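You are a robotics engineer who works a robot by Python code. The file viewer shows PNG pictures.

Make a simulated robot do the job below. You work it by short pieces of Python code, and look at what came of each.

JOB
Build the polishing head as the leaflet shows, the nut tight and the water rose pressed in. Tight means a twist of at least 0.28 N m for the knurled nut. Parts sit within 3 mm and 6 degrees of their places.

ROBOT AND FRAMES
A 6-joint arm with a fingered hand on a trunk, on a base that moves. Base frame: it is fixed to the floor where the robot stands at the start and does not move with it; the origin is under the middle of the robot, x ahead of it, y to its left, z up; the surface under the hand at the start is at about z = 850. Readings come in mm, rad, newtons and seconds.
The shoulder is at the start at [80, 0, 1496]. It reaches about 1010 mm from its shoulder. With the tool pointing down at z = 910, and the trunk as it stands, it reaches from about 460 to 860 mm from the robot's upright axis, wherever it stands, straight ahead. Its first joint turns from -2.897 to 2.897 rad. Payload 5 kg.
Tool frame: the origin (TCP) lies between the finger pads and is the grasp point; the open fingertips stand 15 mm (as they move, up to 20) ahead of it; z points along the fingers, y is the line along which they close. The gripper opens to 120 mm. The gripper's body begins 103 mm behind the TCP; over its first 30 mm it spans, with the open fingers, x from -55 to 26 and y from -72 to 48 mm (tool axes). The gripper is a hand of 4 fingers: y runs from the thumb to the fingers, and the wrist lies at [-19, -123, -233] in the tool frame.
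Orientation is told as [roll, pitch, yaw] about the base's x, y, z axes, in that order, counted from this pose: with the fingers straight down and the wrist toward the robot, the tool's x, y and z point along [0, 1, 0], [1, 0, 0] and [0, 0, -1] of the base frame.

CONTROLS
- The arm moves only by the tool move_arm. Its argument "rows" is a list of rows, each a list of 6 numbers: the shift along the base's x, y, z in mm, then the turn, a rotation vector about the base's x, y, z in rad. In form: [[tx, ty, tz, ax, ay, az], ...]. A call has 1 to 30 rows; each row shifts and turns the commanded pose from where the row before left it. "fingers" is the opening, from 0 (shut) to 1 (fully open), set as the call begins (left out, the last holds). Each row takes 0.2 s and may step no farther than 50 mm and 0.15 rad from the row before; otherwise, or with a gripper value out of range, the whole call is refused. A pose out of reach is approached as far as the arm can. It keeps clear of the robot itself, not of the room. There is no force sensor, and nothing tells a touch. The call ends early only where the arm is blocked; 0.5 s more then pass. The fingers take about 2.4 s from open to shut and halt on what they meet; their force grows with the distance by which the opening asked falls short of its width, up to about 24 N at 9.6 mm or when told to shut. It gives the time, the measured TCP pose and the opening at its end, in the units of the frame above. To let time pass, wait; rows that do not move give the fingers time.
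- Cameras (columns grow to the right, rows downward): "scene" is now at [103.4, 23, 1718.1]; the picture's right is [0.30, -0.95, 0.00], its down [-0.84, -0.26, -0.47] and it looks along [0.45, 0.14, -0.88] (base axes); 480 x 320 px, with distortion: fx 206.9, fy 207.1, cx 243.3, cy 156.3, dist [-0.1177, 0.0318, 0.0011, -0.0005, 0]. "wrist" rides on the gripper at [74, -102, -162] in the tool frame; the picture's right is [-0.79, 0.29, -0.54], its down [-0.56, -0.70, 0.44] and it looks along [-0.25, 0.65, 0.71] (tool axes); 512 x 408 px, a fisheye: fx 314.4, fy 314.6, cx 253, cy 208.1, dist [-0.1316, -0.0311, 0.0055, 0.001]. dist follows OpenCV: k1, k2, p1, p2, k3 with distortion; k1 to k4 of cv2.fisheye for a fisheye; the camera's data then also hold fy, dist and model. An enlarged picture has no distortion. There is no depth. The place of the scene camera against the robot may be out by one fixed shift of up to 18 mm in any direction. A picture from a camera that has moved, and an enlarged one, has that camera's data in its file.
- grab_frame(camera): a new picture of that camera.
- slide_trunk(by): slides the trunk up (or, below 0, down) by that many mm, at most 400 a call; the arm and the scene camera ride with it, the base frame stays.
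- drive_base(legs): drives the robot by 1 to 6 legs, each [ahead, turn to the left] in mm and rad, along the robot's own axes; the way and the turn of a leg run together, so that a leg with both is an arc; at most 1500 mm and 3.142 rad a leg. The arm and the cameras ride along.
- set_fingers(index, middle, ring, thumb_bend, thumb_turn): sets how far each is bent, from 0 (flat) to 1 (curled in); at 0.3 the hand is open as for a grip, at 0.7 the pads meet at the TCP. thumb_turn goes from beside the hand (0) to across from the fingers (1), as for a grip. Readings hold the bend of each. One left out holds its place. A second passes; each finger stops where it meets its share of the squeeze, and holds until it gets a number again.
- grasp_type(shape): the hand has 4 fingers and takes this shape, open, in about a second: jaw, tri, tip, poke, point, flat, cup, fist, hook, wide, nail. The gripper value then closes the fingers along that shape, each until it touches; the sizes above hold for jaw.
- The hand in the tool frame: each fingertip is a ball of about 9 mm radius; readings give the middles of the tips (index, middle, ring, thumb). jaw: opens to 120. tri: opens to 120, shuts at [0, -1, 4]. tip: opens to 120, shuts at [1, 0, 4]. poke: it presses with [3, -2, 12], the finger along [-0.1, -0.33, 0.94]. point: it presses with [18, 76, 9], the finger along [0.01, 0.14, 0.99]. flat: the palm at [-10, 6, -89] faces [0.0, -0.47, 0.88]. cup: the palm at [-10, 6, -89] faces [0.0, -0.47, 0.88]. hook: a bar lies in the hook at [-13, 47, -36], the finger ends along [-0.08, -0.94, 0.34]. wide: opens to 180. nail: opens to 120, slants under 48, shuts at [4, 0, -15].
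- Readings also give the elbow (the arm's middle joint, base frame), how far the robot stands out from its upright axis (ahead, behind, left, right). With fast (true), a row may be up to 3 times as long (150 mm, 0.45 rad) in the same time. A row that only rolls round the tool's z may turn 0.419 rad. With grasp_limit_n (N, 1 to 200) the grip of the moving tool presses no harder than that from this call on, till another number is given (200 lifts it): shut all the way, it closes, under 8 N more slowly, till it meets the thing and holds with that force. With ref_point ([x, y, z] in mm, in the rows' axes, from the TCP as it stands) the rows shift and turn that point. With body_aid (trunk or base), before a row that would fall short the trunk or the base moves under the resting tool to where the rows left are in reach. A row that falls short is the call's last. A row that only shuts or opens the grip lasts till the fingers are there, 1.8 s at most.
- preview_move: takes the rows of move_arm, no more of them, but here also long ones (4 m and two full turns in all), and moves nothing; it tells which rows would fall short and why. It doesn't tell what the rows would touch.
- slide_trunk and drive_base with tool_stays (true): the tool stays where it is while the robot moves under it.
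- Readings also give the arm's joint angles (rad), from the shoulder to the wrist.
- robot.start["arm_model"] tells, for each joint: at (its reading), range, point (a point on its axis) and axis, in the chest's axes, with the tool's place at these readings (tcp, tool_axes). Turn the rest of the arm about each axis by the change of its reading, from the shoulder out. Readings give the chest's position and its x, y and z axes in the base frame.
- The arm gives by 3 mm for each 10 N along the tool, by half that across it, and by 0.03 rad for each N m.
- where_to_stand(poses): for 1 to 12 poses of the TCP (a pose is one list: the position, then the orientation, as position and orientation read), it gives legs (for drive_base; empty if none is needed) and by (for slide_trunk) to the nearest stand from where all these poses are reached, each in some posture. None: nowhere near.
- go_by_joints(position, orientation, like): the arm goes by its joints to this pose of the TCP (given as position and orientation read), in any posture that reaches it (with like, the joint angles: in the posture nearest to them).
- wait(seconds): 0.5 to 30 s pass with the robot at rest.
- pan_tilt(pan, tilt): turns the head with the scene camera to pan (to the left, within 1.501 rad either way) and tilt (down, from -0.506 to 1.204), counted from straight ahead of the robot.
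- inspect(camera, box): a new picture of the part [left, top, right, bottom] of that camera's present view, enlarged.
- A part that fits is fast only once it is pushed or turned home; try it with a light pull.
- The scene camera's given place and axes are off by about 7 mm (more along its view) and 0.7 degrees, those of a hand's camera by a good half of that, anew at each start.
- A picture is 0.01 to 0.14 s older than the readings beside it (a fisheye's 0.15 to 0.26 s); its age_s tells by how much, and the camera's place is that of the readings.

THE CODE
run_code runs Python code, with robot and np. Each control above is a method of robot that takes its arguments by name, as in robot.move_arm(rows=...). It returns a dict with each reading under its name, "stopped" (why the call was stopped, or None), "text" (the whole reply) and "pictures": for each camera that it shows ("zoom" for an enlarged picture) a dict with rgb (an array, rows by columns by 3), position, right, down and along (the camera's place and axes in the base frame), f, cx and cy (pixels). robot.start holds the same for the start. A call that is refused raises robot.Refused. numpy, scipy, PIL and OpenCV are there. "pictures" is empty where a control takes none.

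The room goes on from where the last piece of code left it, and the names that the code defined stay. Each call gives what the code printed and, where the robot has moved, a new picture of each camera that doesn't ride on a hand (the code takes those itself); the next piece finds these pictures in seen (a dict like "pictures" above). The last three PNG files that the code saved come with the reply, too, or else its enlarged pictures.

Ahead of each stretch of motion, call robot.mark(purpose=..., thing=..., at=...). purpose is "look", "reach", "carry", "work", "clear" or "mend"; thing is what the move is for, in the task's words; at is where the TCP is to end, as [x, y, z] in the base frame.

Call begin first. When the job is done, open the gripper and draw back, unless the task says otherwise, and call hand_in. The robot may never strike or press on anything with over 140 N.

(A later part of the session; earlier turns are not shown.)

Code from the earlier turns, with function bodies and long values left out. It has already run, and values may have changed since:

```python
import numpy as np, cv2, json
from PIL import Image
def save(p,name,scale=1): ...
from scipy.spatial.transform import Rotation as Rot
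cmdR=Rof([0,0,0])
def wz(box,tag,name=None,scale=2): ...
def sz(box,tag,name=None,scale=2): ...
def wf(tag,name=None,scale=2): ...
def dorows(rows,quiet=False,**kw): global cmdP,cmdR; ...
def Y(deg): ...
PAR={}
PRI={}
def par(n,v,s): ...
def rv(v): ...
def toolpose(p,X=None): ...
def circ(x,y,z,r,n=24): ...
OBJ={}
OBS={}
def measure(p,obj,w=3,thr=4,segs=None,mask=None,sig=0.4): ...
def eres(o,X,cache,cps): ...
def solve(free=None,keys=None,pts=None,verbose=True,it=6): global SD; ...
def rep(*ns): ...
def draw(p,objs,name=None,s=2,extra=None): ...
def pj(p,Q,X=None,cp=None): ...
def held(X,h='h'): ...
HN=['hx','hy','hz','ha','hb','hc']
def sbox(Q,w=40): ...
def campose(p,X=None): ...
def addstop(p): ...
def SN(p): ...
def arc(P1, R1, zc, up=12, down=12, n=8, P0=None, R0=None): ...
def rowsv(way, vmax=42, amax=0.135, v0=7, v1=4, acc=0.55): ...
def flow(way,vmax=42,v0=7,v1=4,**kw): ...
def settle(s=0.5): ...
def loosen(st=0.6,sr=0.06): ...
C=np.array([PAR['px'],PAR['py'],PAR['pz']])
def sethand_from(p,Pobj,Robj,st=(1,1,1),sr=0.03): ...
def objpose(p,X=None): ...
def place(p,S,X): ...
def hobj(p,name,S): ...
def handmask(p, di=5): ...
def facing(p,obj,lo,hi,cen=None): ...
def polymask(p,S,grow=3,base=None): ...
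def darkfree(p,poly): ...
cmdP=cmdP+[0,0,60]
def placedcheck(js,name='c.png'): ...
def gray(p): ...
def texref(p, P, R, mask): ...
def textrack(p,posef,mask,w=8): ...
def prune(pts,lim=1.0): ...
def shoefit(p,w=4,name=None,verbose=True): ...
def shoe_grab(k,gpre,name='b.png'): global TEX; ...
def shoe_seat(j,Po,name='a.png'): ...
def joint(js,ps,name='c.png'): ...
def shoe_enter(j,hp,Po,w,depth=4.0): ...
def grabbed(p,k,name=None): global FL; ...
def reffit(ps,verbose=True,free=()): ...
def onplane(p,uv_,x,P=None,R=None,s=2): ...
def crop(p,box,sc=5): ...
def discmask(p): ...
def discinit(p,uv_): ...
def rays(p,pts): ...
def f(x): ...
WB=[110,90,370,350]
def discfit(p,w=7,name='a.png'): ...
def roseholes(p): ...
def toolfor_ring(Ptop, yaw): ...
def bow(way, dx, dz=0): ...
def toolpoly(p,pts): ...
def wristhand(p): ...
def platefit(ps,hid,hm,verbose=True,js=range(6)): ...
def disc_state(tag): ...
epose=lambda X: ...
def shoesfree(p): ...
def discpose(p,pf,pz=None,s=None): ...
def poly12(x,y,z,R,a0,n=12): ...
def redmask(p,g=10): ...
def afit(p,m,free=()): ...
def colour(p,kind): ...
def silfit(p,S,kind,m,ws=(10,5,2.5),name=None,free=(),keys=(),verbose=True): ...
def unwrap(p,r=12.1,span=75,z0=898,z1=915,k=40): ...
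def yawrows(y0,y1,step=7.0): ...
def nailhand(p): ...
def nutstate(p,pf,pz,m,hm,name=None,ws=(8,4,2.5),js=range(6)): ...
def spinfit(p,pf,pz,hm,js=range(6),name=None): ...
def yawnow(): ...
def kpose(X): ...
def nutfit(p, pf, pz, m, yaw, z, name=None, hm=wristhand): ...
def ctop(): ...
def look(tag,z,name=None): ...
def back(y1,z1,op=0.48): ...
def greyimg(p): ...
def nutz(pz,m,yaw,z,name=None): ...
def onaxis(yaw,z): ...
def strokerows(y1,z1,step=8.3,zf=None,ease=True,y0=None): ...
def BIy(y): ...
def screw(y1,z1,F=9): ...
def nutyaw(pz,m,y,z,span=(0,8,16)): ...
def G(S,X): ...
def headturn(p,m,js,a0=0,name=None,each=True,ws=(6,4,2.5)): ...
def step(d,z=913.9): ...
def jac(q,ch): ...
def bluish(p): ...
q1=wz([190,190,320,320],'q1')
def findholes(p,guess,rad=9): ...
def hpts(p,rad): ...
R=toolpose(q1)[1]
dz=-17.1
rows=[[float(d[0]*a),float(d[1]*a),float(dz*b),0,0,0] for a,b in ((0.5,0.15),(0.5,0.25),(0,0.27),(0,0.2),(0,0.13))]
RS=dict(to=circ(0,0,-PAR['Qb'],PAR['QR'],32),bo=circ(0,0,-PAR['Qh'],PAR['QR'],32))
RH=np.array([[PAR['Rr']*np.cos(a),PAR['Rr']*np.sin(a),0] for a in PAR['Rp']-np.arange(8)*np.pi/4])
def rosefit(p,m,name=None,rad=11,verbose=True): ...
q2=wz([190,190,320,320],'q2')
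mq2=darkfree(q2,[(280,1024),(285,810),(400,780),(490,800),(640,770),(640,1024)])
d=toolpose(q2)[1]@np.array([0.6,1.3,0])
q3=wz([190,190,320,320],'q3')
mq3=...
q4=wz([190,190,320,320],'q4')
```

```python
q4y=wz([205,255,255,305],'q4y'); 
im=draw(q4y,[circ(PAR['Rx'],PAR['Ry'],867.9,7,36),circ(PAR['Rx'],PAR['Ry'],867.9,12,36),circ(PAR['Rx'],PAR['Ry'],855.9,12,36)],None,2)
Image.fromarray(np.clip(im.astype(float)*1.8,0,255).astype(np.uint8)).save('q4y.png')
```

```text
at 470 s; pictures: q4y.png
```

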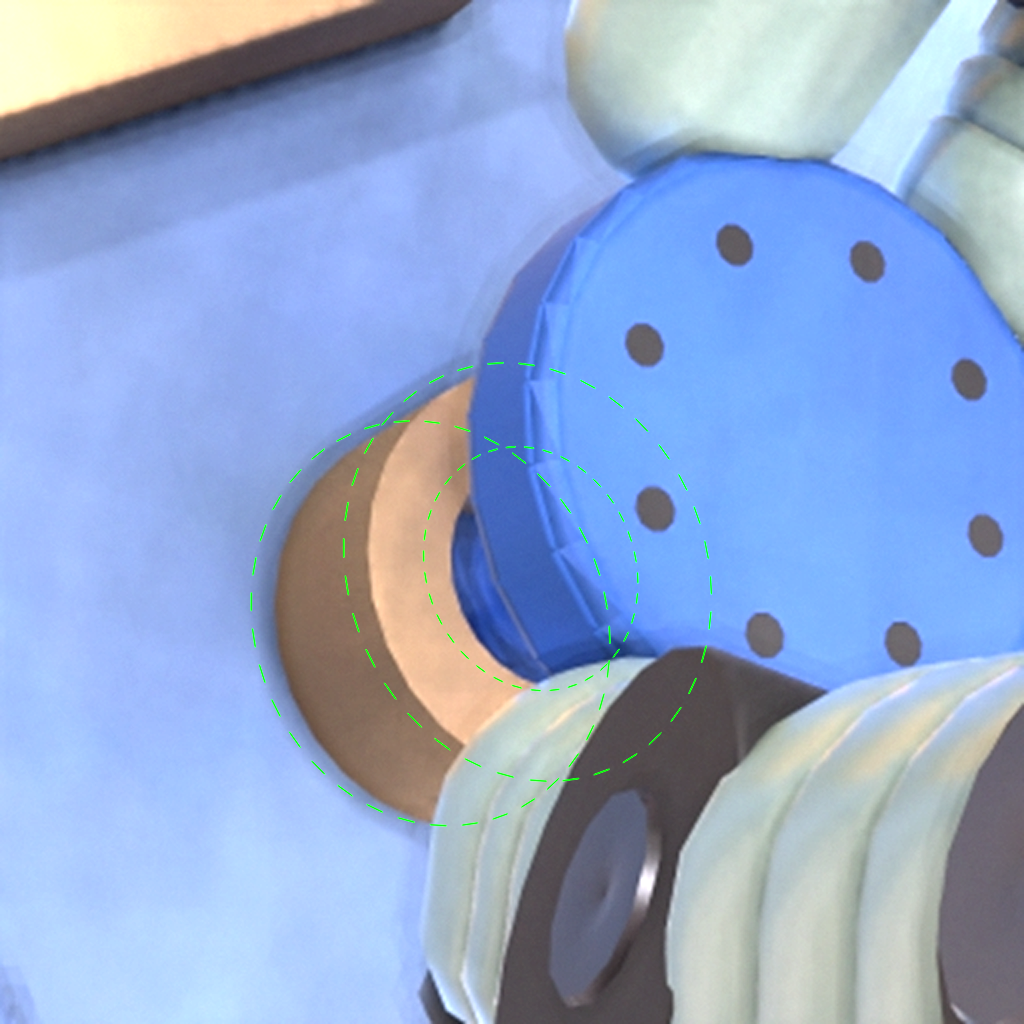

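```python
t_,_=held(PAR); Rt=Y(45); Pt=np.array([C[0],C[1],936.5])-Rt@t_-np.array([0.0,1.3,0.2])
way=bow(arc(Pt,Rt,966,up=4,down=14),42)
rows=rowsv(way,vmax=40,v0=7); t=robot.preview_move(rows=rows)['text']; print(t); assert t.startswith('every row')
P=cmdP.copy()
for w in rows: P=P+w[:3]; print(np.round(P),end=' ')
dorows(rows,quiet=True); settle()
q5=wz([190,190,320,320],'q5'); loosen(1,0.03); rosefit(q5,mq3,'q5.png'); q5w=wz(WB,'q5w'); q5f=wf('q5f')
```

```text
every row is in reach
fingertips at the last pose, as now bent (base frame): [[465.0, 449.0, 933.0], [481.0, 433.0, 933.0], [480.0, 400.0, 1015.0], [442.0, 410.0, 935.0]]
[412. -15. 905.] [419.  -5. 919.] [433.  22. 934.] [448.  55. 946.] [458.  91. 953.] [467. 128. 959.] [471. 165. 962.] [475. 203. 966.] [475. 241. 967.] [474. 279. 968.] [471. 317. 967.] [468. 355. 966.] [465. 391. 962.] [462. 415. 957.] [461. 427. 950.] [461. 427. 942.] [461. 427. 937.] t 474.4 stopped None pos [460.8, 428.5, 937.9] ori [0.001, 0.005, 0.787] gap 24.1
  cmd [460.74 426.88 937.28] [0.   0.   0.79] err [0.06 1.62 0.62] [-3.  4.  2.] tips [[12.1, 17.6, 3.5], [-11.5, 17.4, 5.0], [-32.9, -5.4, -76.9], [0.6, -25.3, 4.1]] chest [0.7, 0.8, 1511.0]
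q5/h_to:4,0.48 q5/h_bo:7,0.47
pts [[0.3, 0.1], [0.2, 0.3], [0.0, 0.2], [-0.2, -0.0], [-0.2, -0.3], [0.2, -0.2]]
hx=-1.14(0.13)  hy=-1.65(0.19)  hz=1.63(0.31)  ha=0.0031(0.0047)  hb=0.0419(0.0045)  hc=0.8137(0.0021)
at 474 s; pictures: scene, q5.png
```

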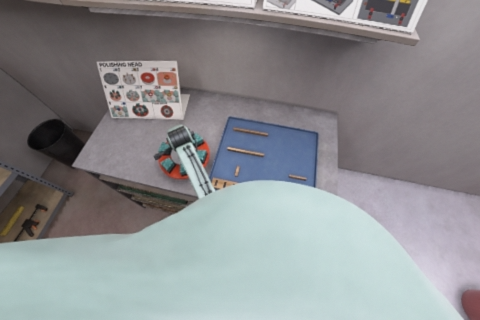

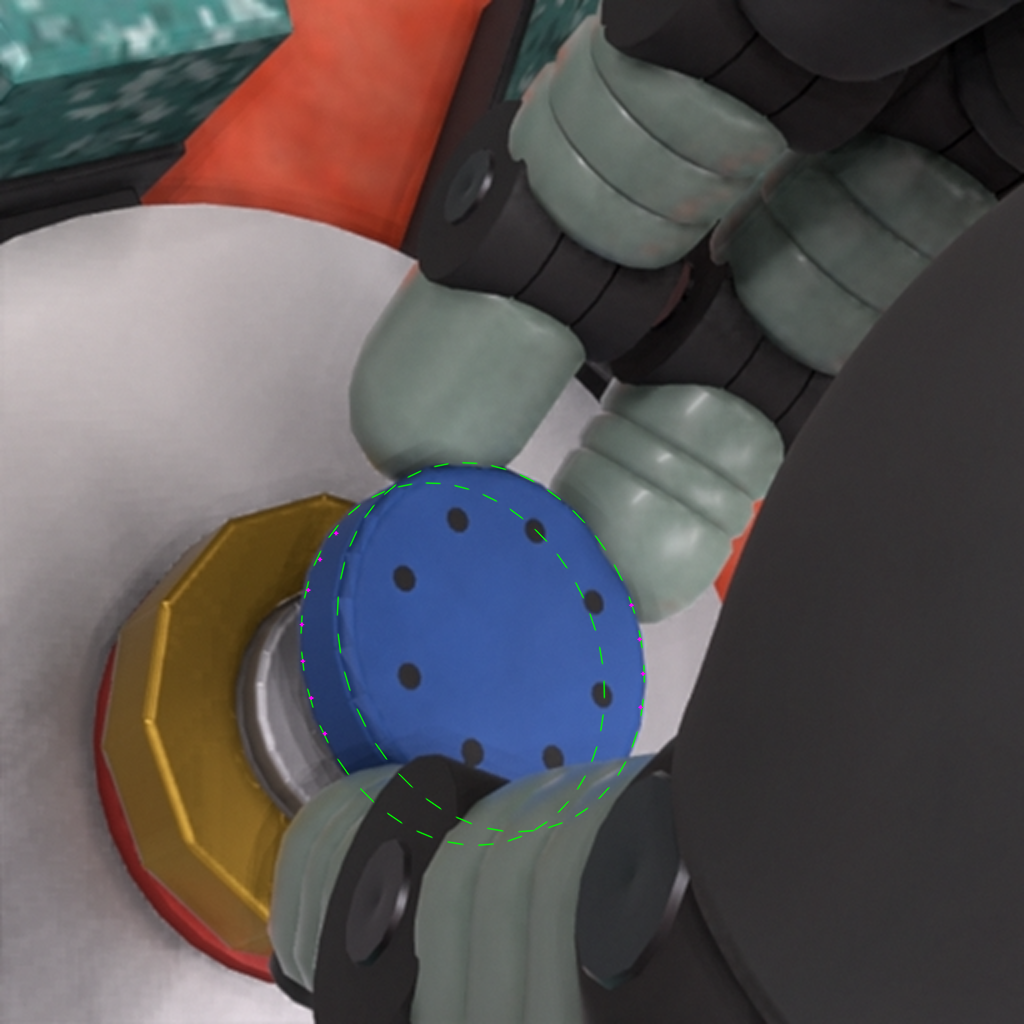

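```python
q5y=wz([222,232,292,302],'q5y')
def mapmask(m,p0,p1,sub=None):
    # carry a mask from one wrist zoom to another of the same camera
    H,W=p1['rgb'].shape[:2]; yy,xx=np.mgrid[:H,:W]; d=np.stack([(xx-p1['cx'])/p1['f'],(yy-p1['cy'])/p1['f'],np.ones((H,W))],-1)
    Ra=toolpose(p1)[1].T@campose(p1)[1]; Rb=toolpose(p0)[1].T@campose(p0)[1]; c=d@Ra.T@Rb
    return cv2.remap(m.astype(np.uint8),(p0['cx']+p0['f']*c[...,0]/c[...,2]).astype(np.float32),(p0['cy']+p0['f']*c[...,1]/c[...,2]).astype(np.float32),cv2.INTER_NEAREST,borderValue=1)>0
print(q5y['f'],q5['f'],q5y['cx'],q5['cx'],q5y['along'],q5['along'])
loosen(2,0.08); rosefit(q5y,None if False else handmask(q5y,3)|(bluish(q5y)['rgb'][...,0]>100),'q5y.png',rad=16)
```

```text
1910.0 1135.4 229.7 247.6 [ 0.64  0.28 -0.72] [ 0.64  0.28 -0.72]
q5y/h_to:15,0.48 q5y/h_bo:14,0.61
pts [[0.3, 0.2], [0.2, 0.5], [0.1, 0.4], [-0.3, 0.0], [-0.5, -0.4], [0.1, -0.3]]
hx=-1.19(0.07)  hy=-1.58(0.10)  hz=1.76(0.16)  ha=0.0016(0.0024)  hb=0.0411(0.0020)  hc=0.8146(0.0012)
at 474 s; pictures: q5y.png
```

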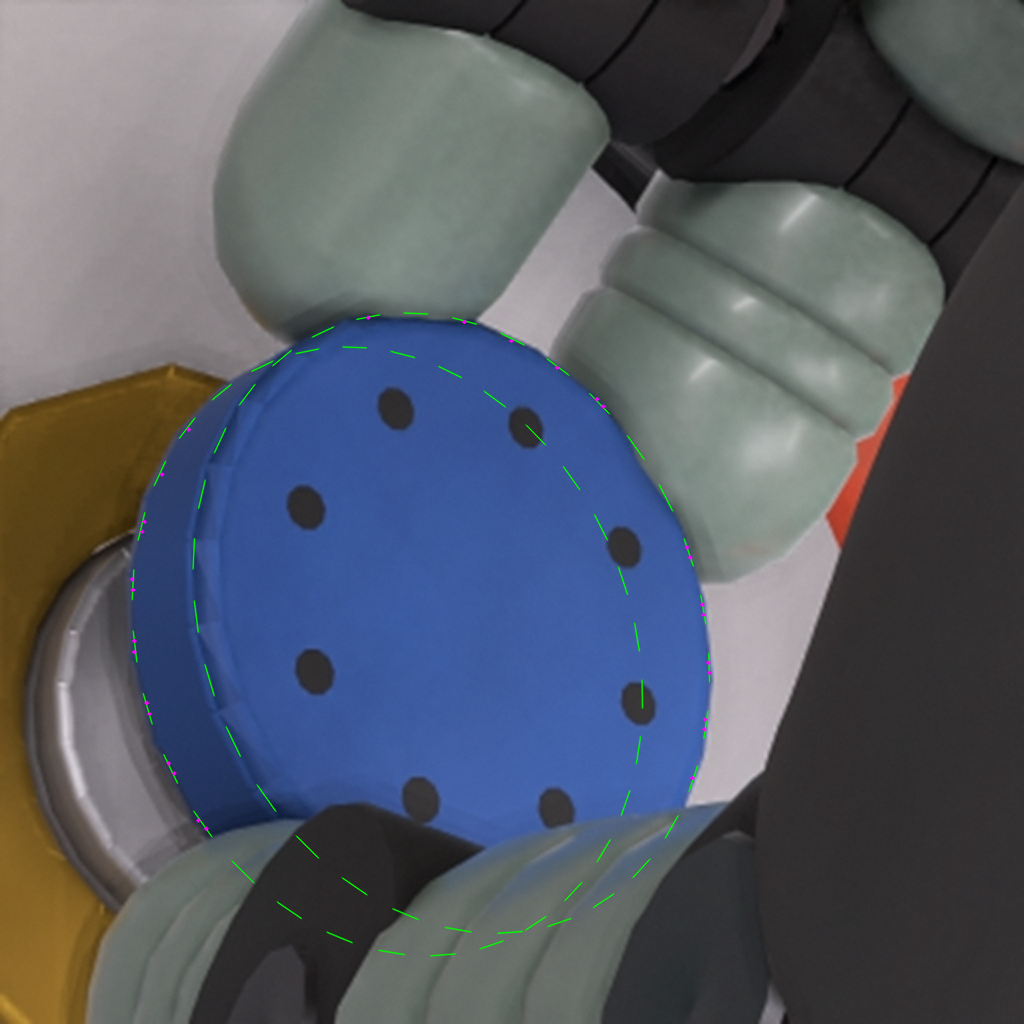

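```python
def rosepts(p,rad,edges=None,verbose=True,sig=0.12):
    addstop(p)
    for it in range(3):
        ks=[]
        if edges is not None:
            P,R=objpose(p); cp=campose(p)[0]
            for n in RS:
                hobj(p,'h_'+n,RS[n]); W=place(p,RS[n],PAR).mean(1); rad_=(W-P)[:,:2]; rad_/=np.linalg.norm(rad_,axis=1)[:,None]; v=(cp-W)[:,:2]; v/=np.linalg.norm(v,axis=1)[:,None]; c=(rad_*v).sum(1)
                measure(p,'h_'+n,w=3,segs=np.where(c<-0.15 if n=='to' else c>0.2)[0],mask=edges); ks.append((p['i'],'h_'+n))
        pts=[(p,lambda X,j=j:place(p,RH[j],X),uv,sig) for j,uv in findholes(p,pj(p,place(p,RH,PAR)),rad)]
        solve(HN,ks,pts,verbose=verbose and it==2)
    for k in ks: OBS.pop(k,None)
    rep(*HN)
for p,rad in ((q2,11),(q3,11),(q4,11),(q5,11),(q5y,16)):
    loosen(3,0.1); print(p['tag']); rosepts(p,rad,verbose=False)
me=darkfree(q5y,[(190,1024),(200,820),(350,790),(480,830),(720,790),(720,1024)])&darkfree(q5y,[(270,340),(350,335),(480,335),(550,375),(690,540),(700,590),(900,400),(300,200)])
loosen(3,0.1); rosepts(q5y,16,me)
```

```text
q2
hx=0.76(0.07)  hy=0.02(0.09)  hz=1.99(0.15)  ha=-0.0024(0.0021)  hb=-0.0014(0.0021)  hc=0.7880(0.0009)
q3
hx=-0.12(0.07)  hy=-2.63(0.10)  hz=0.24(0.16)  ha=-0.0030(0.0023)  hb=0.0006(0.0022)  hc=0.8051(0.0010)
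q4
hx=-0.30(0.07)  hy=-2.68(0.10)  hz=0.37(0.16)  ha=-0.0044(0.0023)  hb=0.0136(0.0022)  hc=0.8076(0.0010)
q5
hx=-0.66(0.10)  hy=-2.32(0.14)  hz=0.56(0.22)  ha=0.0064(0.0026)  hb=0.0423(0.0025)  hc=0.8133(0.0011)
q5y
hx=-0.73(0.06)  hy=-2.24(0.08)  hz=0.70(0.13)  ha=0.0064(0.0016)  hb=0.0419(0.0015)  hc=0.8138(0.0006)
q5y/h_to:9,0.16 q5y/h_bo:13,1.02
pts [[-0.0, -0.1], [-0.1, -0.1], [0.1, -0.0], [0.0, -0.0], [0.1, 0.1], [-0.0, 0.1]]
hx=-0.65(0.05)  hy=-2.34(0.07)  hz=0.53(0.11)  ha=0.0072(0.0015)  hb=0.0420(0.0013)  hc=0.8137(0.0006)
at 474 s; pictures: none, as the robot has not moved
```

```python
def stoprose(pw,pf,pz,name=None):
    for n in SN(pw): PAR[n]=0.
    hid=[OBJ['Eto'](PAR)]
    k0=platefit([pw,pf],hid,wristhand,verbose=False)
    P,R=objpose(pz); print('by shoes: rose top',np.round(P-[C[0],C[1],0],2),'n',np.round(R[:,2],3),'tip',np.round(P-19*R[:,2]-[C[0],C[1],0],2),'tool',toolpose(pz)[0])
    par('Kc',np.radians(2.3),0.03); par('Kz',911.2,3); par('Kx',C[0],3); par('Ky',C[1],3); par('Ka',0,0.002); par('Kb',0,0.002)
    q=colour(pz,'yellow'); m=~polymask(pz,np.vstack([place(pz,RS['to'],PAR),place(pz,RS['bo'],PAR)]),6)&darkfree(pz,[(255,1024),(255,880),(290,790),(400,740),(700,700),(700,1024)])&darkfree(pz,[(340,400),(345,470),(400,500),(640,640),(800,500),(600,250)])
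    for w in (6,4,2.5):
        ks=[]
        for o,lo,hi in (('Kto',-1,-0.1),('Kbo',0.15,1)):
            measure(q,o,w=w,mask=m,segs=facing(q,o,lo,hi),thr=15); ks.append((q['i'],o))
        solve(['Kx','Ky','Kz','Kc'],ks,[],verbose=w<3)
    rep('Kx','Ky','Kz','Kc')
    if name: draw(pz,['Kto','Kbo','spr','spi',place(pz,circ(0,0,-19,6,24),PAR)],name,2)
    for k in ks+k0: OBS.pop(k,None)
    print('nut centre',np.round([PAR['Kx']-C[0],PAR['Ky']-C[1]],2))
stoprose(q5w,q5f,q5,'q5.png')
```

```text
by shoes: rose top [ -0.05  -0.36 937.61] n [ 0.02 -0.04  1.  ] tip [ -0.5    0.35 918.63] tool [460.67 427.88 938.14]
q5/Kto:4,0.09 q5/Kbo:15,0.11
Kx=459.13(0.28)  Ky=426.09(0.10)  Kz=911.79(0.56)  Kc=0.0392(0.0084)
nut centre [-0.39 -0.04]
at 474 s; pictures: q5.png
```

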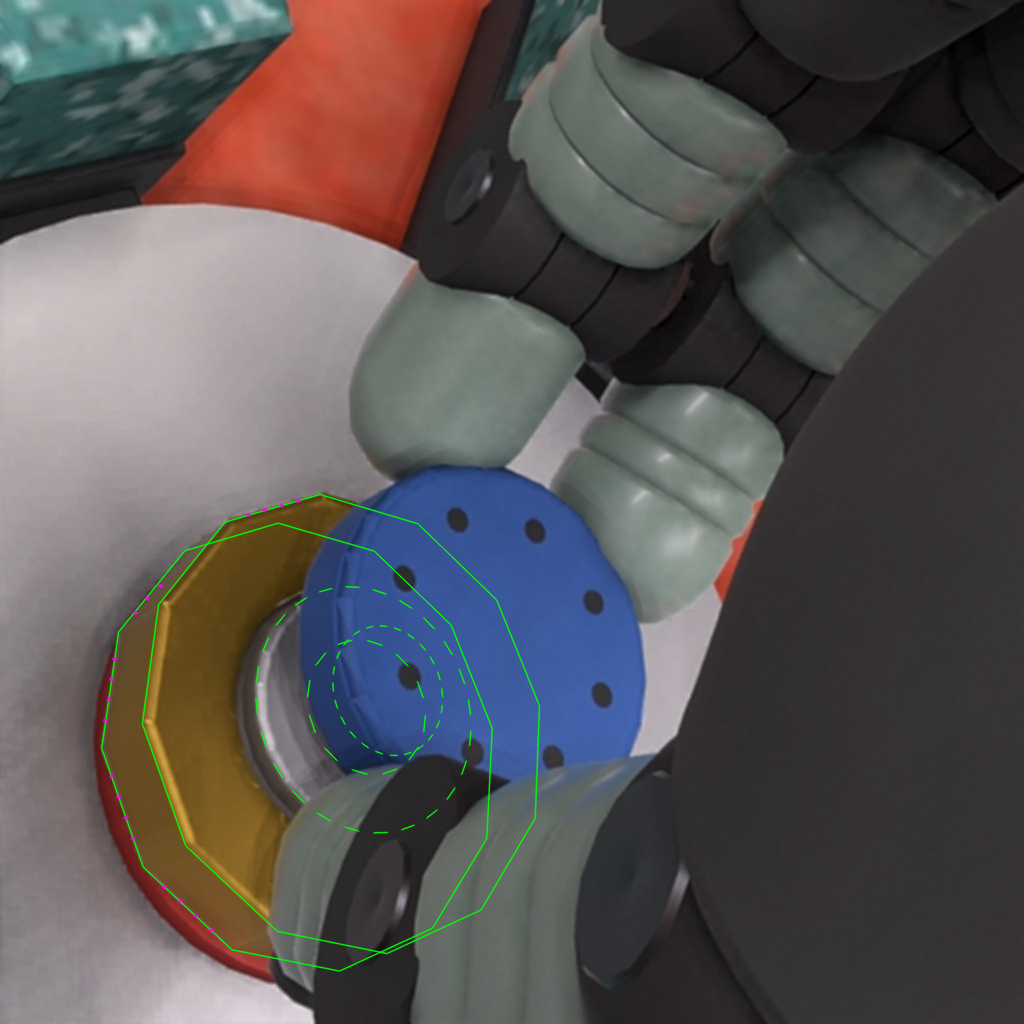

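```python
TG=np.array([C[0]-0.55,C[1]-0.2])
def rosefix(pz,dz,L=19):
    P,R=objpose(pz); n=R[:,2]; w=np.cross(n,[0,0,1.]); Rc=rv(w); T,_=toolpose(pz); tip=P-L*n
    newtip=np.r_[TG,tip[2]+dz]; d=newtip-(T+Rc@(tip-T)); return d,Rc
d,Rc=rosefix(q5,-2.5); print(d,Rot.from_matrix(Rc).as_rotvec())
w=Rot.from_matrix(Rc).as_rotvec()
dorows([[float(v) for v in np.r_[d*0.5,w*0.5]]]*2,quiet=True); settle()
q6=wz([190,190,320,320],'q6'); q6y=wz([222,232,292,302],'q6y'); q6w=wz(WB,'q6w'); q6f=wf('q6f')
loosen(1,0.04); rosepts(q6y,16,verbose=False); stoprose(q6w,q6f,q6,'q6.png')
```

```text
[-0.51  0.18 -2.53] [-0.04 -0.02  0.  ]
t 475.8 stopped None pos [460.7, 427.6, 934.9] ori [-0.039, 0.015, 0.785] gap 24.1
  cmd [460.23 427.06 934.74] [-0.04  0.01  0.79] err [0.47 0.54 0.16] [-1.  7. -0.] tips [[12.1, 17.6, 3.5], [-11.5, 17.4, 5.0], [-32.9, -5.4, -76.9], [0.6, -25.3, 4.1]] chest [0.8, 0.8, 1511.0]
hx=-0.75(0.06)  hy=-2.20(0.08)  hz=0.75(0.13)  ha=0.0057(0.0016)  hb=0.0423(0.0015)  hc=0.8138(0.0006)
by shoes: rose top [  0.02  -0.04 935.32] n [ 0. -0.  1.] tip [  0.01   0.   916.32] tool [460.56 428.2  936.02]
q6/Kto:5,0.15 q6/Kbo:16,0.12
Kx=459.23(0.25)  Ky=426.17(0.07)  Kz=911.72(0.46)  Kc=0.0266(0.0082)
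nut centre [-0.29  0.04]
at 476 s; pictures: scene, q6.png
```

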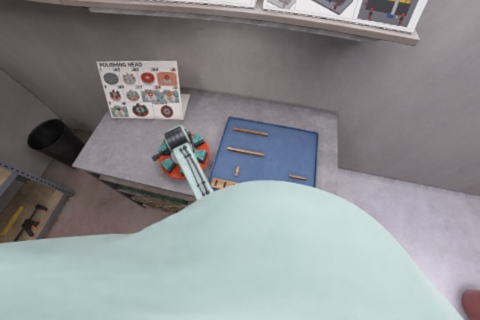

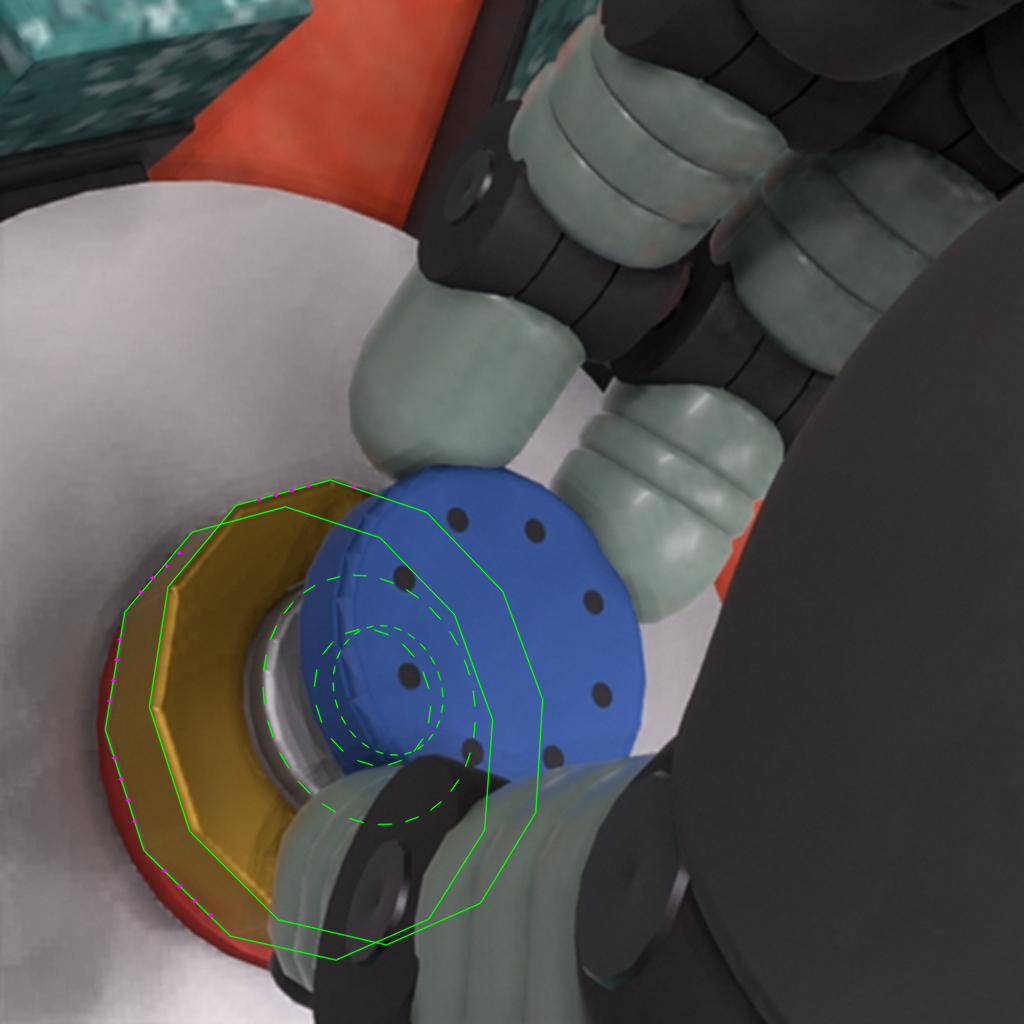

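```python
dorows([[-0.3,0,-1.5,0,0,0],[0,0,-2,0,0,0],[0,0,-2,0,0,0],[0,0,-1.5,0,0,0]],quiet=True); settle()
q7=wz([190,190,320,320],'q7'); q7y=wz([222,232,292,302],'q7y'); q7w=wz(WB,'q7w'); q7f=wf('q7f')
loosen(1.5,0.06); rosepts(q7y,16,verbose=False); stoprose(q7w,q7f,q7,'q7.png')
```

```text
t 477.3 stopped None pos [459.6, 428.1, 928.7] ori [-0.039, 0.015, 0.785] gap 24.1
  cmd [459.93 427.06 927.74] [-0.04  0.01  0.79] err [-0.33  1.04  0.96] [-1.  7. -0.] tips [[12.1, 17.6, 3.5], [-11.5, 17.4, 5.0], [-32.9, -5.4, -76.9], [0.6, -25.3, 4.1]] chest [0.7, 0.8, 1511.0]
hx=-0.76(0.06)  hy=-2.18(0.08)  hz=0.77(0.13)  ha=0.0062(0.0016)  hb=0.0384(0.0015)  hc=0.8158(0.0006)
by shoes: rose top [ -0.57  -0.15 928.85] n [-0.  0.  1.] tip [ -0.57  -0.2  909.85] tool [459.94 428.09 929.56]
q7/Kto:3,0.02 q7/Kbo:16,0.16
Kx=459.13(0.32)  Ky=426.18(0.08)  Kz=911.76(0.57)  Kc=0.0299(0.0092)
nut centre [-0.39  0.05]
at 477 s; pictures: scene, q7.png
```

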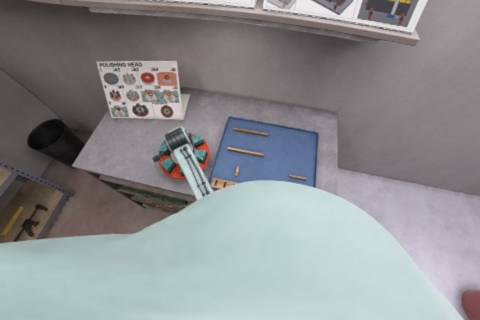

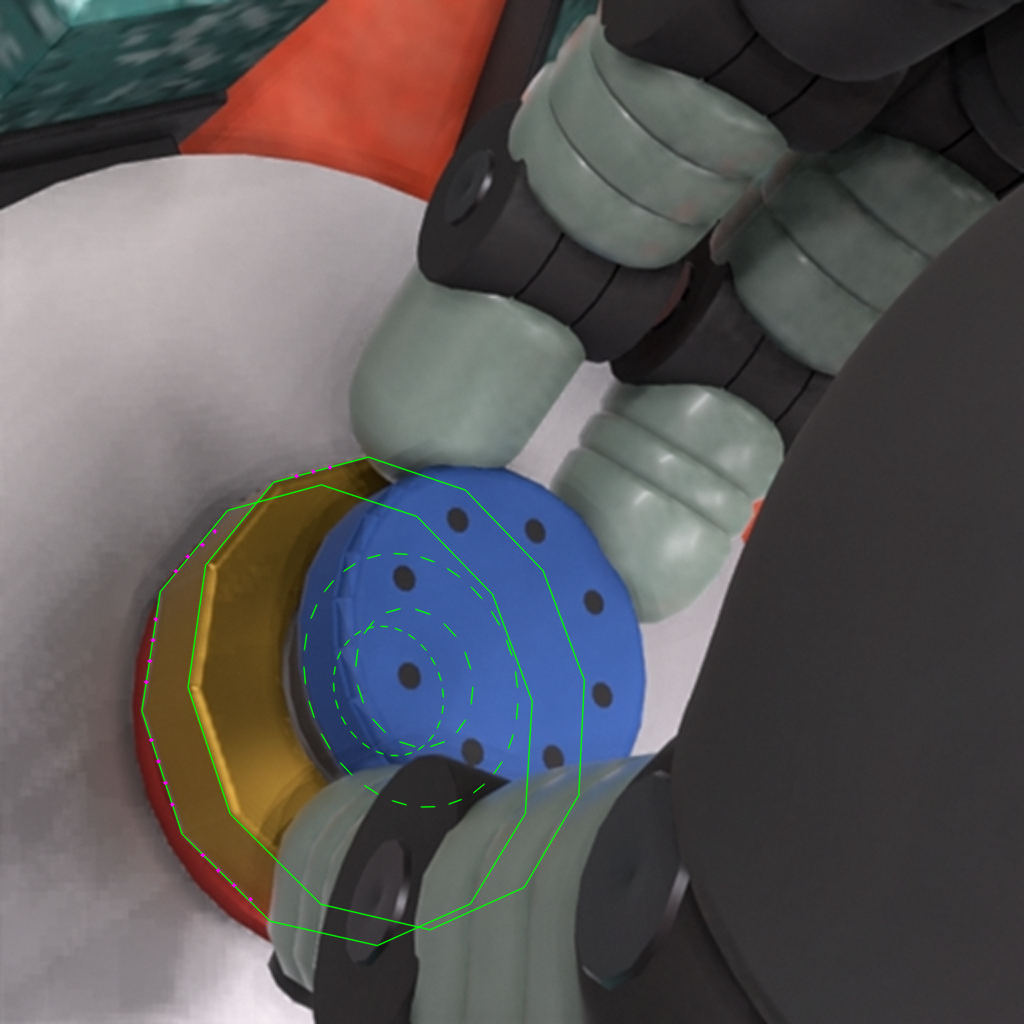

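```python
dorows([[0.1,0,-1.5,0,0,0],[0,0,-2,0,0,0],[0,0,-1.5,0,0,0]],quiet=True); settle()
q8=wz([190,190,320,320],'q8'); q8y=wz([222,232,292,302],'q8y'); q8w=wz(WB,'q8w'); q8f=wf('q8f')
loosen(1.5,0.06); rosepts(q8y,16,verbose=False); stoprose(q8w,q8f,q8,'q8.png')
```

```text
t 478.9 stopped None pos [459.6, 428.6, 923.8] ori [-0.041, 0.013, 0.786] gap 25.3
  cmd [460.03 427.06 922.74] [-0.04  0.01  0.79] err [-0.43  1.54  1.06] [-1.  4.  1.] tips [[11.0, 18.1, 4.1], [-12.3, 18.0, 3.8], [-33.1, -4.7, -78.1], [1.0, -25.8, 3.1]] chest [0.6, 0.6, 1511.0]
hx=-0.24(0.06)  hy=-2.17(0.08)  hz=0.22(0.13)  ha=-0.0073(0.0016)  hb=0.0062(0.0016)  hc=0.8456(0.0006)
by shoes: rose top [ -0.59   0.34 925.15] n [-0.03  0.03  1.  ] tip [ -0.12  -0.17 906.16] tool [460.29 428.18 925.34]
q8/Kto:2,0.12 q8/Kbo:15,0.14
Kx=458.85(0.35)  Ky=425.69(0.09)  Kz=911.93(0.62)  Kc=0.0276(0.0100)
nut centre [-0.67 -0.44]
at 479 s; pictures: scene, q8.png
```

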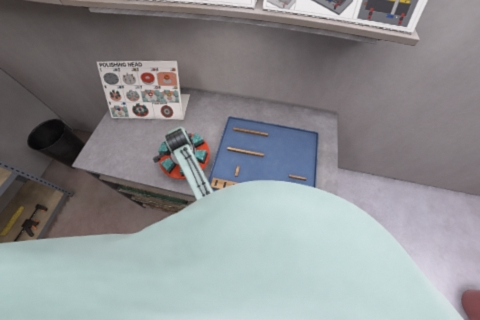

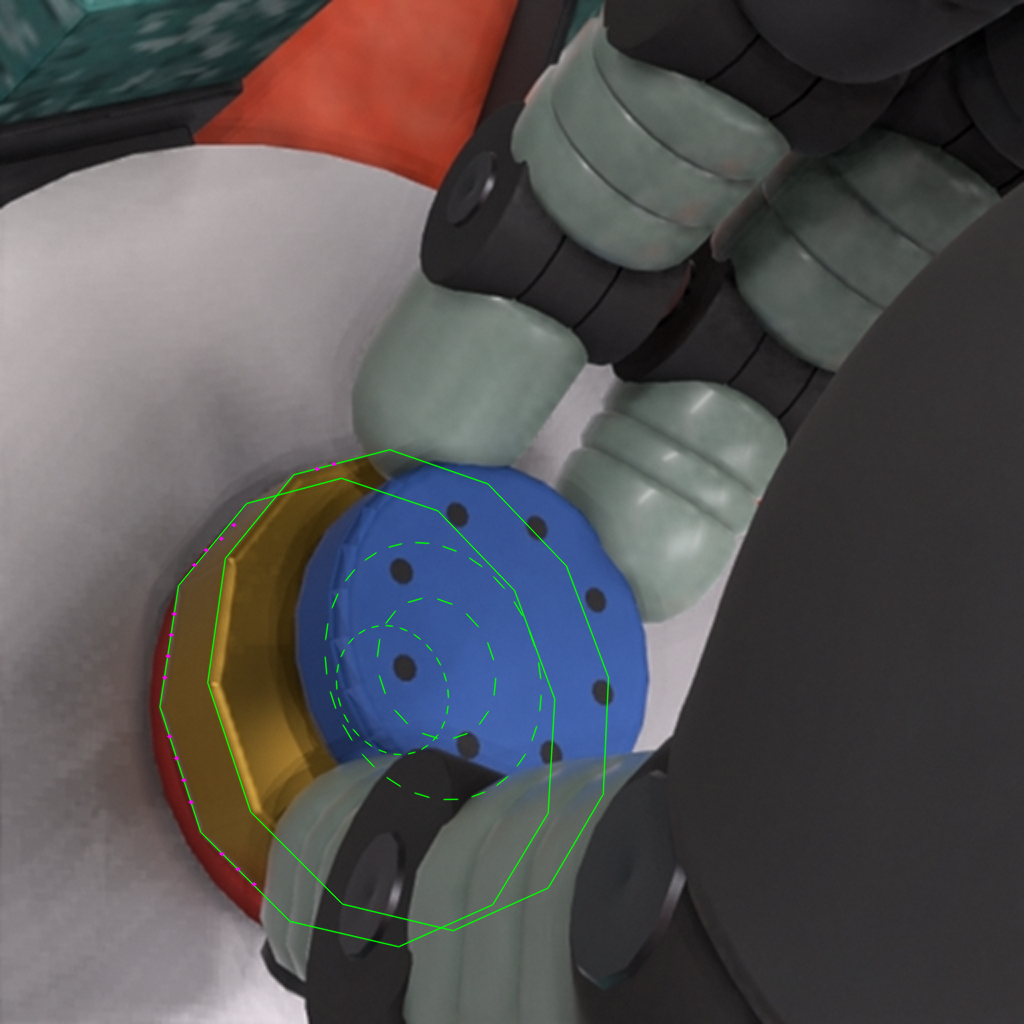

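```python
robot.mark(purpose='reach',thing='water rose',at=[458.5,425.,941.])
dorows([[0]*6],quiet=True,fingers=0.32)
Pp=np.array([C[0],C[1],943.5])-Y(45)@np.array([0,1.5,0])-np.array([0.0,1.3,0.8])
flow([(cmdP+[0,0,14],cmdR),(Pp+[0,0,1],Y(45))],v0=5,v1=5,quiet=True)
dorows([[0,0,-0.3,0,0,0]]*3,quiet=True,fingers=0.0,grasp_limit_n=12); settle()
q9=wz([190,190,320,320],'q9'); q9w=wz(WB,'q9w'); q9f=wf('q9f'); addstop(q9)
P,R=objpose(q8); sethand_from(q9,P,R,st=(2,2,2),sr=0.05); save(q9,'q9.png',2)
s40=sz(sbox(np.array([C[0],C[1],920.]),14),'s40','s40.png')
```

```text
t 484.5 stopped None pos [457.6, 425.1, 945.2] ori [0.005, 0.003, 0.788] gap 0.4
  cmd [458.46 423.77 942.8 ] [-0.    0.    0.79] err [-0.86  1.33  2.4 ] [1. 6. 3.] tips [[11.0, 5.8, 4.2], [-10.8, 3.9, 4.1], [-32.5, -7.2, -75.8], [0.6, -5.1, 3.2]] chest [0.7, 0.8, 1511.0]
at 484 s; pictures: scene, q9.png, s40.png
```

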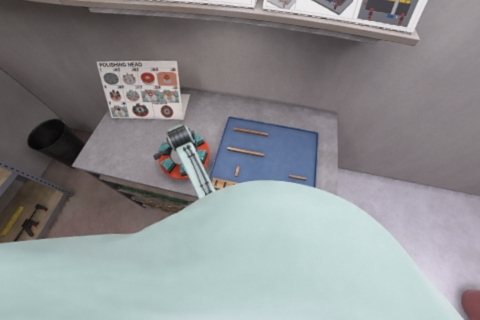

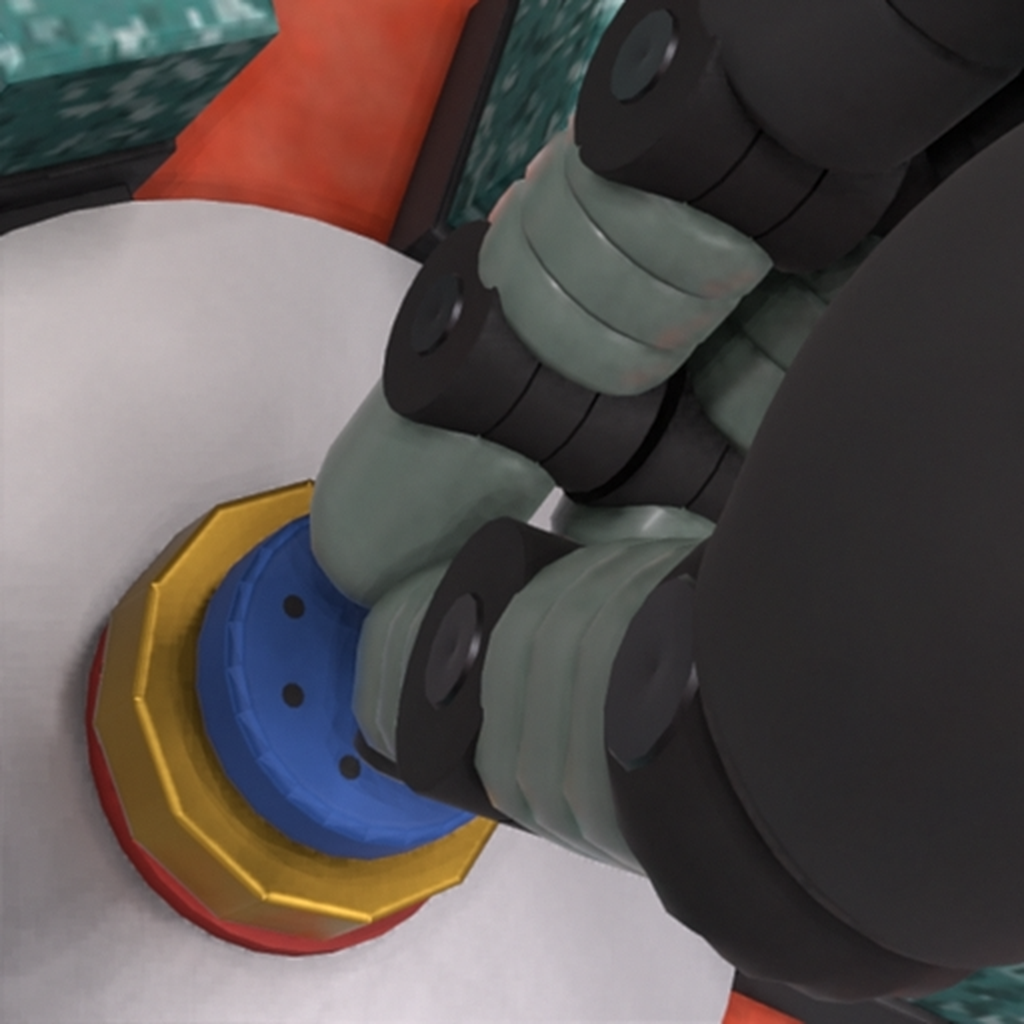

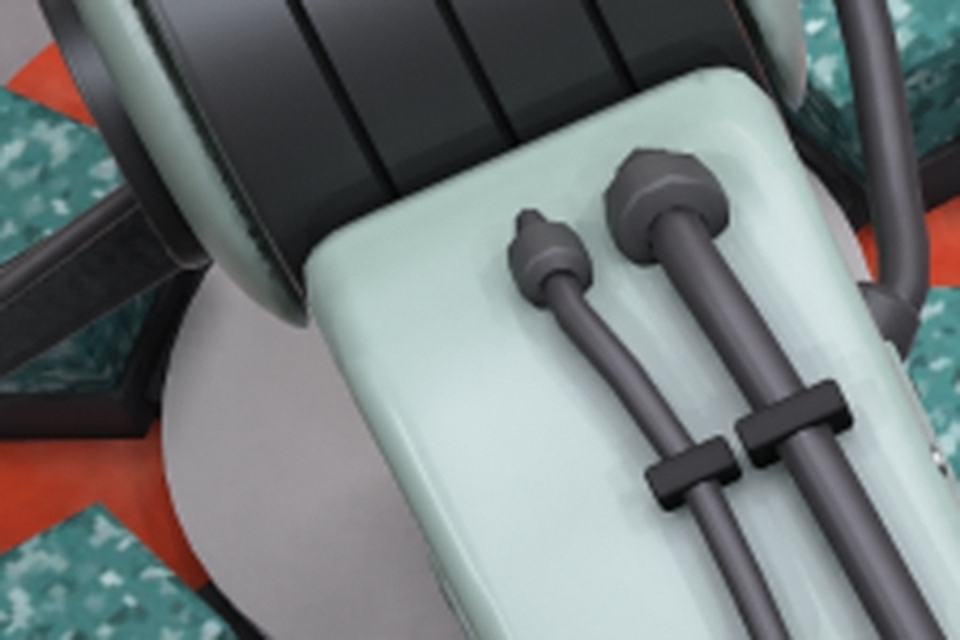

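```python
for n,v,s in (('Wx',C[0],0.1),('Wy',C[1],0.1),('Wz',925,3),('Wa',0,0.03),('Wb',0,0.03),('Wc',0,0.05)): par(n,v,s)
def wpose(X): return np.array([X['Wx'],X['Wy'],X['Wz']]), rv([X['Wa'],X['Wb'],0])@rv([0,0,X['Wc']])
for n in RS: OBJ['W'+n]=lambda X,n=n: RS[n]@wpose(X)[1].T+wpose(X)[0]
Rq=objpose(q8)[1] if False else None
WC=np.radians(45.0)-0.8456
def rosez(pz,m,z,name=None,rad=10,wc=None):
    global WC
    addstop(pz)
    for n in SN(pz): PAR[n]=0.
    for n in SN(pz)[:3]: PRI[n]=(0,1.0)
    par('Kc',np.radians(1.9),0.02); par('Kz',911.2,0.01); par('Kx',C[0],0.01); par('Ky',C[1],0.01); par('Ka',0,0.002); par('Kb',0,0.002)
    par('Wz',z,3); par('Wx',C[0],0.1); par('Wy',C[1],0.1); par('Wa',0,0.02); par('Wb',0,0.02); par('Wc',WC,0.05)
    q=colour(pz,'yellow')
    for w in (12,7,4,3,2.5):
        ks=[]; mn=m&~polymask(pz,np.vstack([OBJ['Wto'](PAR),OBJ['Wbo'](PAR)]),9)
        for o,lo,hi in (('Kto',-1,-0.1),('Kbo',0.15,1)):
            measure(q,o,w=w,mask=mn,segs=facing(q,o,lo,hi),thr=15); ks.append((q['i'],o))
        pts=[]
        if w<10:
            pts=[(pz,lambda X,j=j:RH[j]@wpose(X)[1].T+wpose(X)[0],uv,0.15) for j,uv in findholes(pz,pj(pz,RH@wpose(PAR)[1].T+wpose(PAR)[0]),rad) if m[int(uv[1]),int(uv[0])]]
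            b=colour(pz,'yellow'); im=cv2.GaussianBlur(pz['rgb'],(0,0),0.6).astype(float); b['rgb']=np.repeat(np.clip((im[...,2]-im[...,0])*2+100,0,255).astype(np.uint8)[...,None],3,2)
            measure(b,'Wbo',w=w,mask=m,segs=facing(b,'Wbo',0.2,1),thr=10); ks.append((pz['i'],'Wbo'))
            measure(b,'Wto',w=w,mask=m,segs=facing(b,'Wto',-1,-0.15),thr=10); ks.append((pz['i'],'Wto'))
        solve(SN(pz)[:3]+['Kc']+(['Wx','Wy','Wz','Wa','Wb','Wc'] if w<10 else []),ks,pts,verbose=False)
    if name: draw(pz,['Kto','Kbo','Wto','Wbo'],name,2)
    cache={};cps={}; res=[(k[1],len(OBS[k]['seg']),round(float(np.median(np.abs(eres(OBS[k],PAR,cache,cps)))),2)) for k in ks if len(OBS[k]['seg'])]
    for k in ks: OBS.pop(k,None)
    WC=PAR['Wc']; print(pz['tag'],'rose top %.2f tilt %.1f %.1f yaw %.1f nut yaw %.1f'%(PAR['Wz'],*np.degrees([PAR['Wa'],PAR['Wb'],PAR['Wc'],PAR['Kc']])),'holes',len(pts),res,'tool',toolpose(pz)[0])
m9=darkfree(q9,[(298,400),(298,540),(340,610),(345,745),(400,795),(500,835),(700,900),(1024,1024),(1024,0),(500,0)])
rosez(q9,m9,925,'q9.png')
```

```text
q9 rose top 920.50 tilt 0.4 1.8 yaw -5.1 nut yaw 2.5 holes 2 [('Kto', 6, 0.21), ('Kbo', 18, 0.26), ('Wbo', 13, 0.23)] tool [458.26 424.97 943.47]
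at 484 s; pictures: q9.png
```

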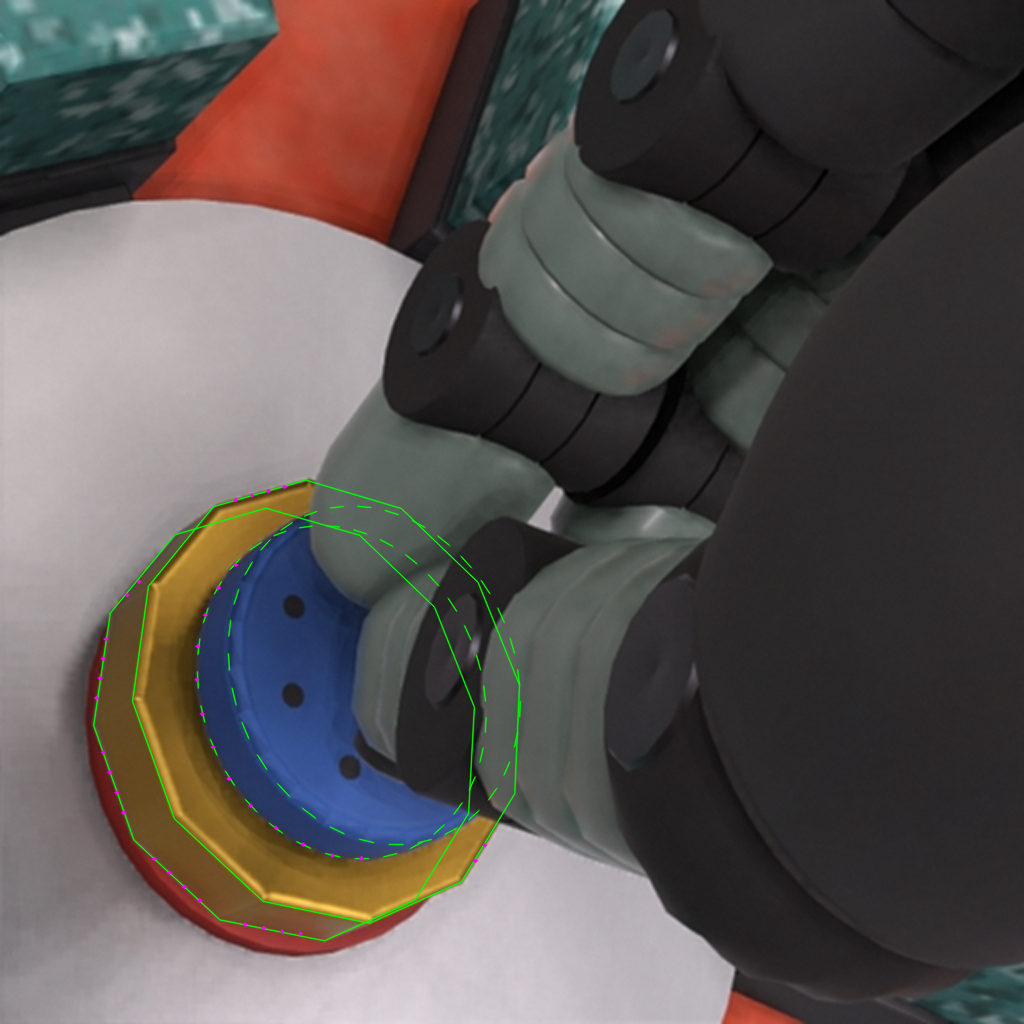

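```python
robot.mark(purpose='work',thing='water rose',at=[458.5,425.,935.])
dorows([[0.3,0,-4,0,0,0],[0,0,-4,0,0,0],[0,0,-3,0,0,0],[0,0,-3,0,0,0],[0,0,-3,0,0,0],[0,0,-2.5,0,0,0]],quiet=True); settle()
q10=wz([190,190,320,320],'q10'); save(q10,'q10.png',2)
```

```text
t 486.4 stopped None pos [457.6, 424.6, 936.1] ori [0.009, -0.003, 0.786] gap 0.4
  cmd [458.76 423.77 923.3 ] [-0.    0.    0.79] err [-1.16  0.83 12.8 ] [8. 4. 1.] tips [[10.3, 4.4, 3.5], [-11.5, 3.9, 4.1], [-33.7, -4.6, -78.0], [0.4, -5.5, 2.7]] chest [-2.9, -1.7, 1511.8]
at 486 s; pictures: scene, q10.png
```

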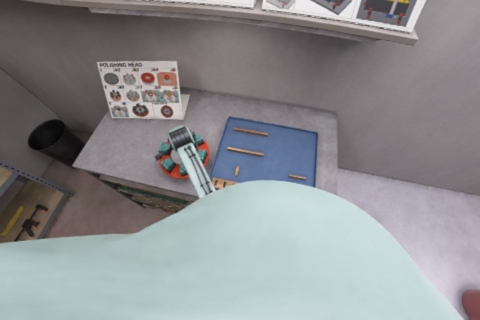

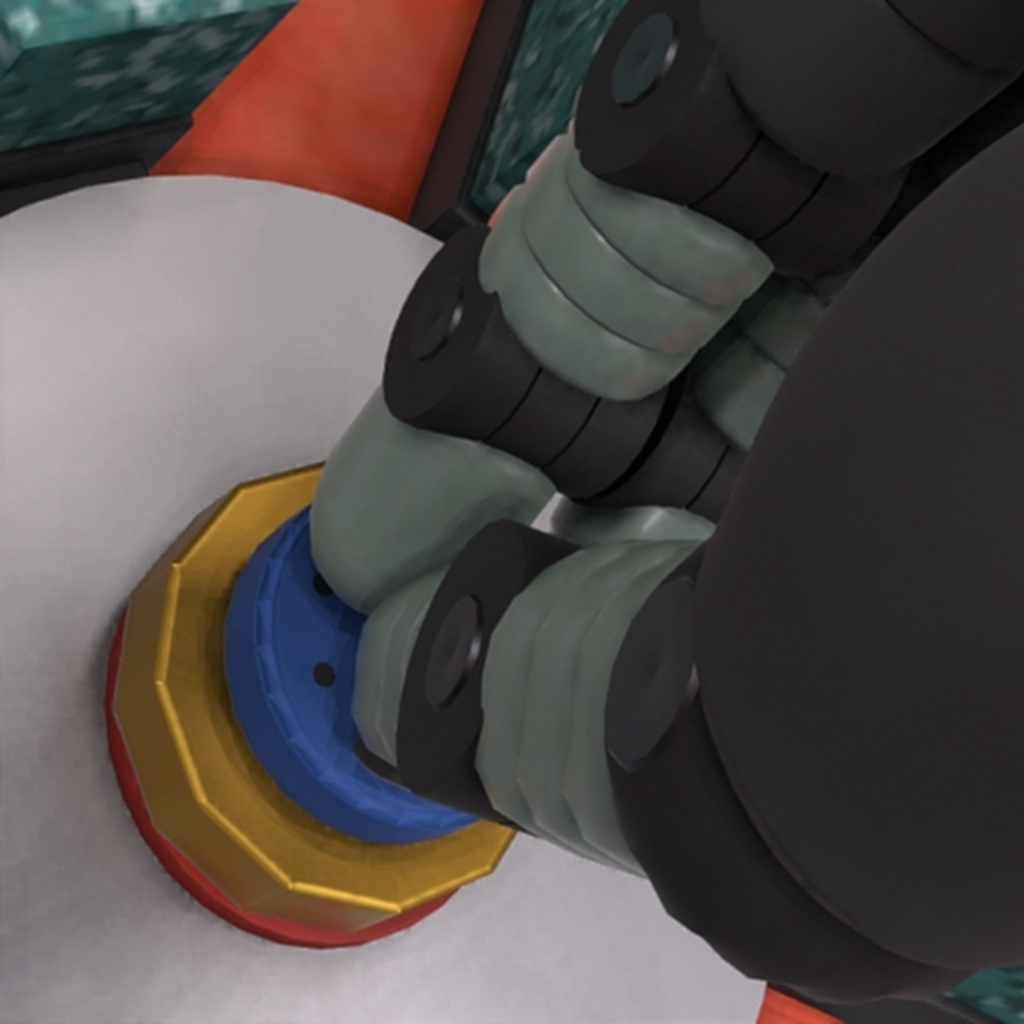

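```python
m10=darkfree(q10,[(298,400),(298,540),(340,610),(345,745),(400,795),(500,835),(700,900),(1024,1024),(1024,0),(500,0)])
rosez(q10,m10,921)
Pg=np.array([C[0],C[1],924.8])-Y(45)@np.array([-0.4,-2.3,0])-np.array([-0.3,1.2,1.2])
robot.mark(purpose='reach',thing='water rose',at=[float(v) for v in Pg])
dorows([[0,0,5,0,0,0],[0,0,7,0,0,0],[0,0,3,0,0,0]],quiet=True)
d=Pg-cmdP
dorows([[float(d[0]/4),float(d[1]/4),0,0,0,0]]*4+[[0,0,float(d[2]*f),0,0,0] for f in (0.25,0.35,0.25,0.15)],quiet=True,fingers=0.33,grasp_limit_n=4); settle()
q11=wz([190,190,320,320],'q11'); rosez(q11,mq2&darkfree(q11,[(370,300),(380,380),(430,420),(520,425),(565,440),(590,530),(680,560),(800,400),(600,200)]),921.3,'q11.png',rad=11)
P,R=toolpose(q11); print('in tool',R.T@(wpose(PAR)[0]-P))
```

```text
q10 rose top 921.42 tilt -0.7 1.8 yaw -4.5 nut yaw 2.5 holes 1 [('Kto', 4, 0.14), ('Kbo', 18, 0.11), ('Wbo', 13, 0.2)] tool [459.58 424.86 936.11]
t 490.6 stopped None pos [461.2, 427.0, 925.9] ori [0.007, 0.004, 0.788] gap 39.9
  cmd [461.16 426.84 923.6 ] [-0.    0.    0.79] err [0.04 0.16 2.3 ] [2. 8. 3.] tips [[11.7, 28.5, 5.9], [-11.2, 28.8, 4.9], [-33.3, -8.0, -66.6], [0.8, -30.5, 3.4]] chest [0.0, -0.3, 1512.0]
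q11 rose top 921.64 tilt -0.1 0.1 yaw -4.8 nut yaw 2.1 holes 8 [('Kto', 4, 0.22), ('Kbo', 14, 0.15), ('Wbo', 9, 0.54), ('Wto', 15, 0.22)] tool [461.69 427.56 924.23]
in tool [ 0.46 -2.59  2.6 ]
at 491 s; pictures: scene, q11.png
```

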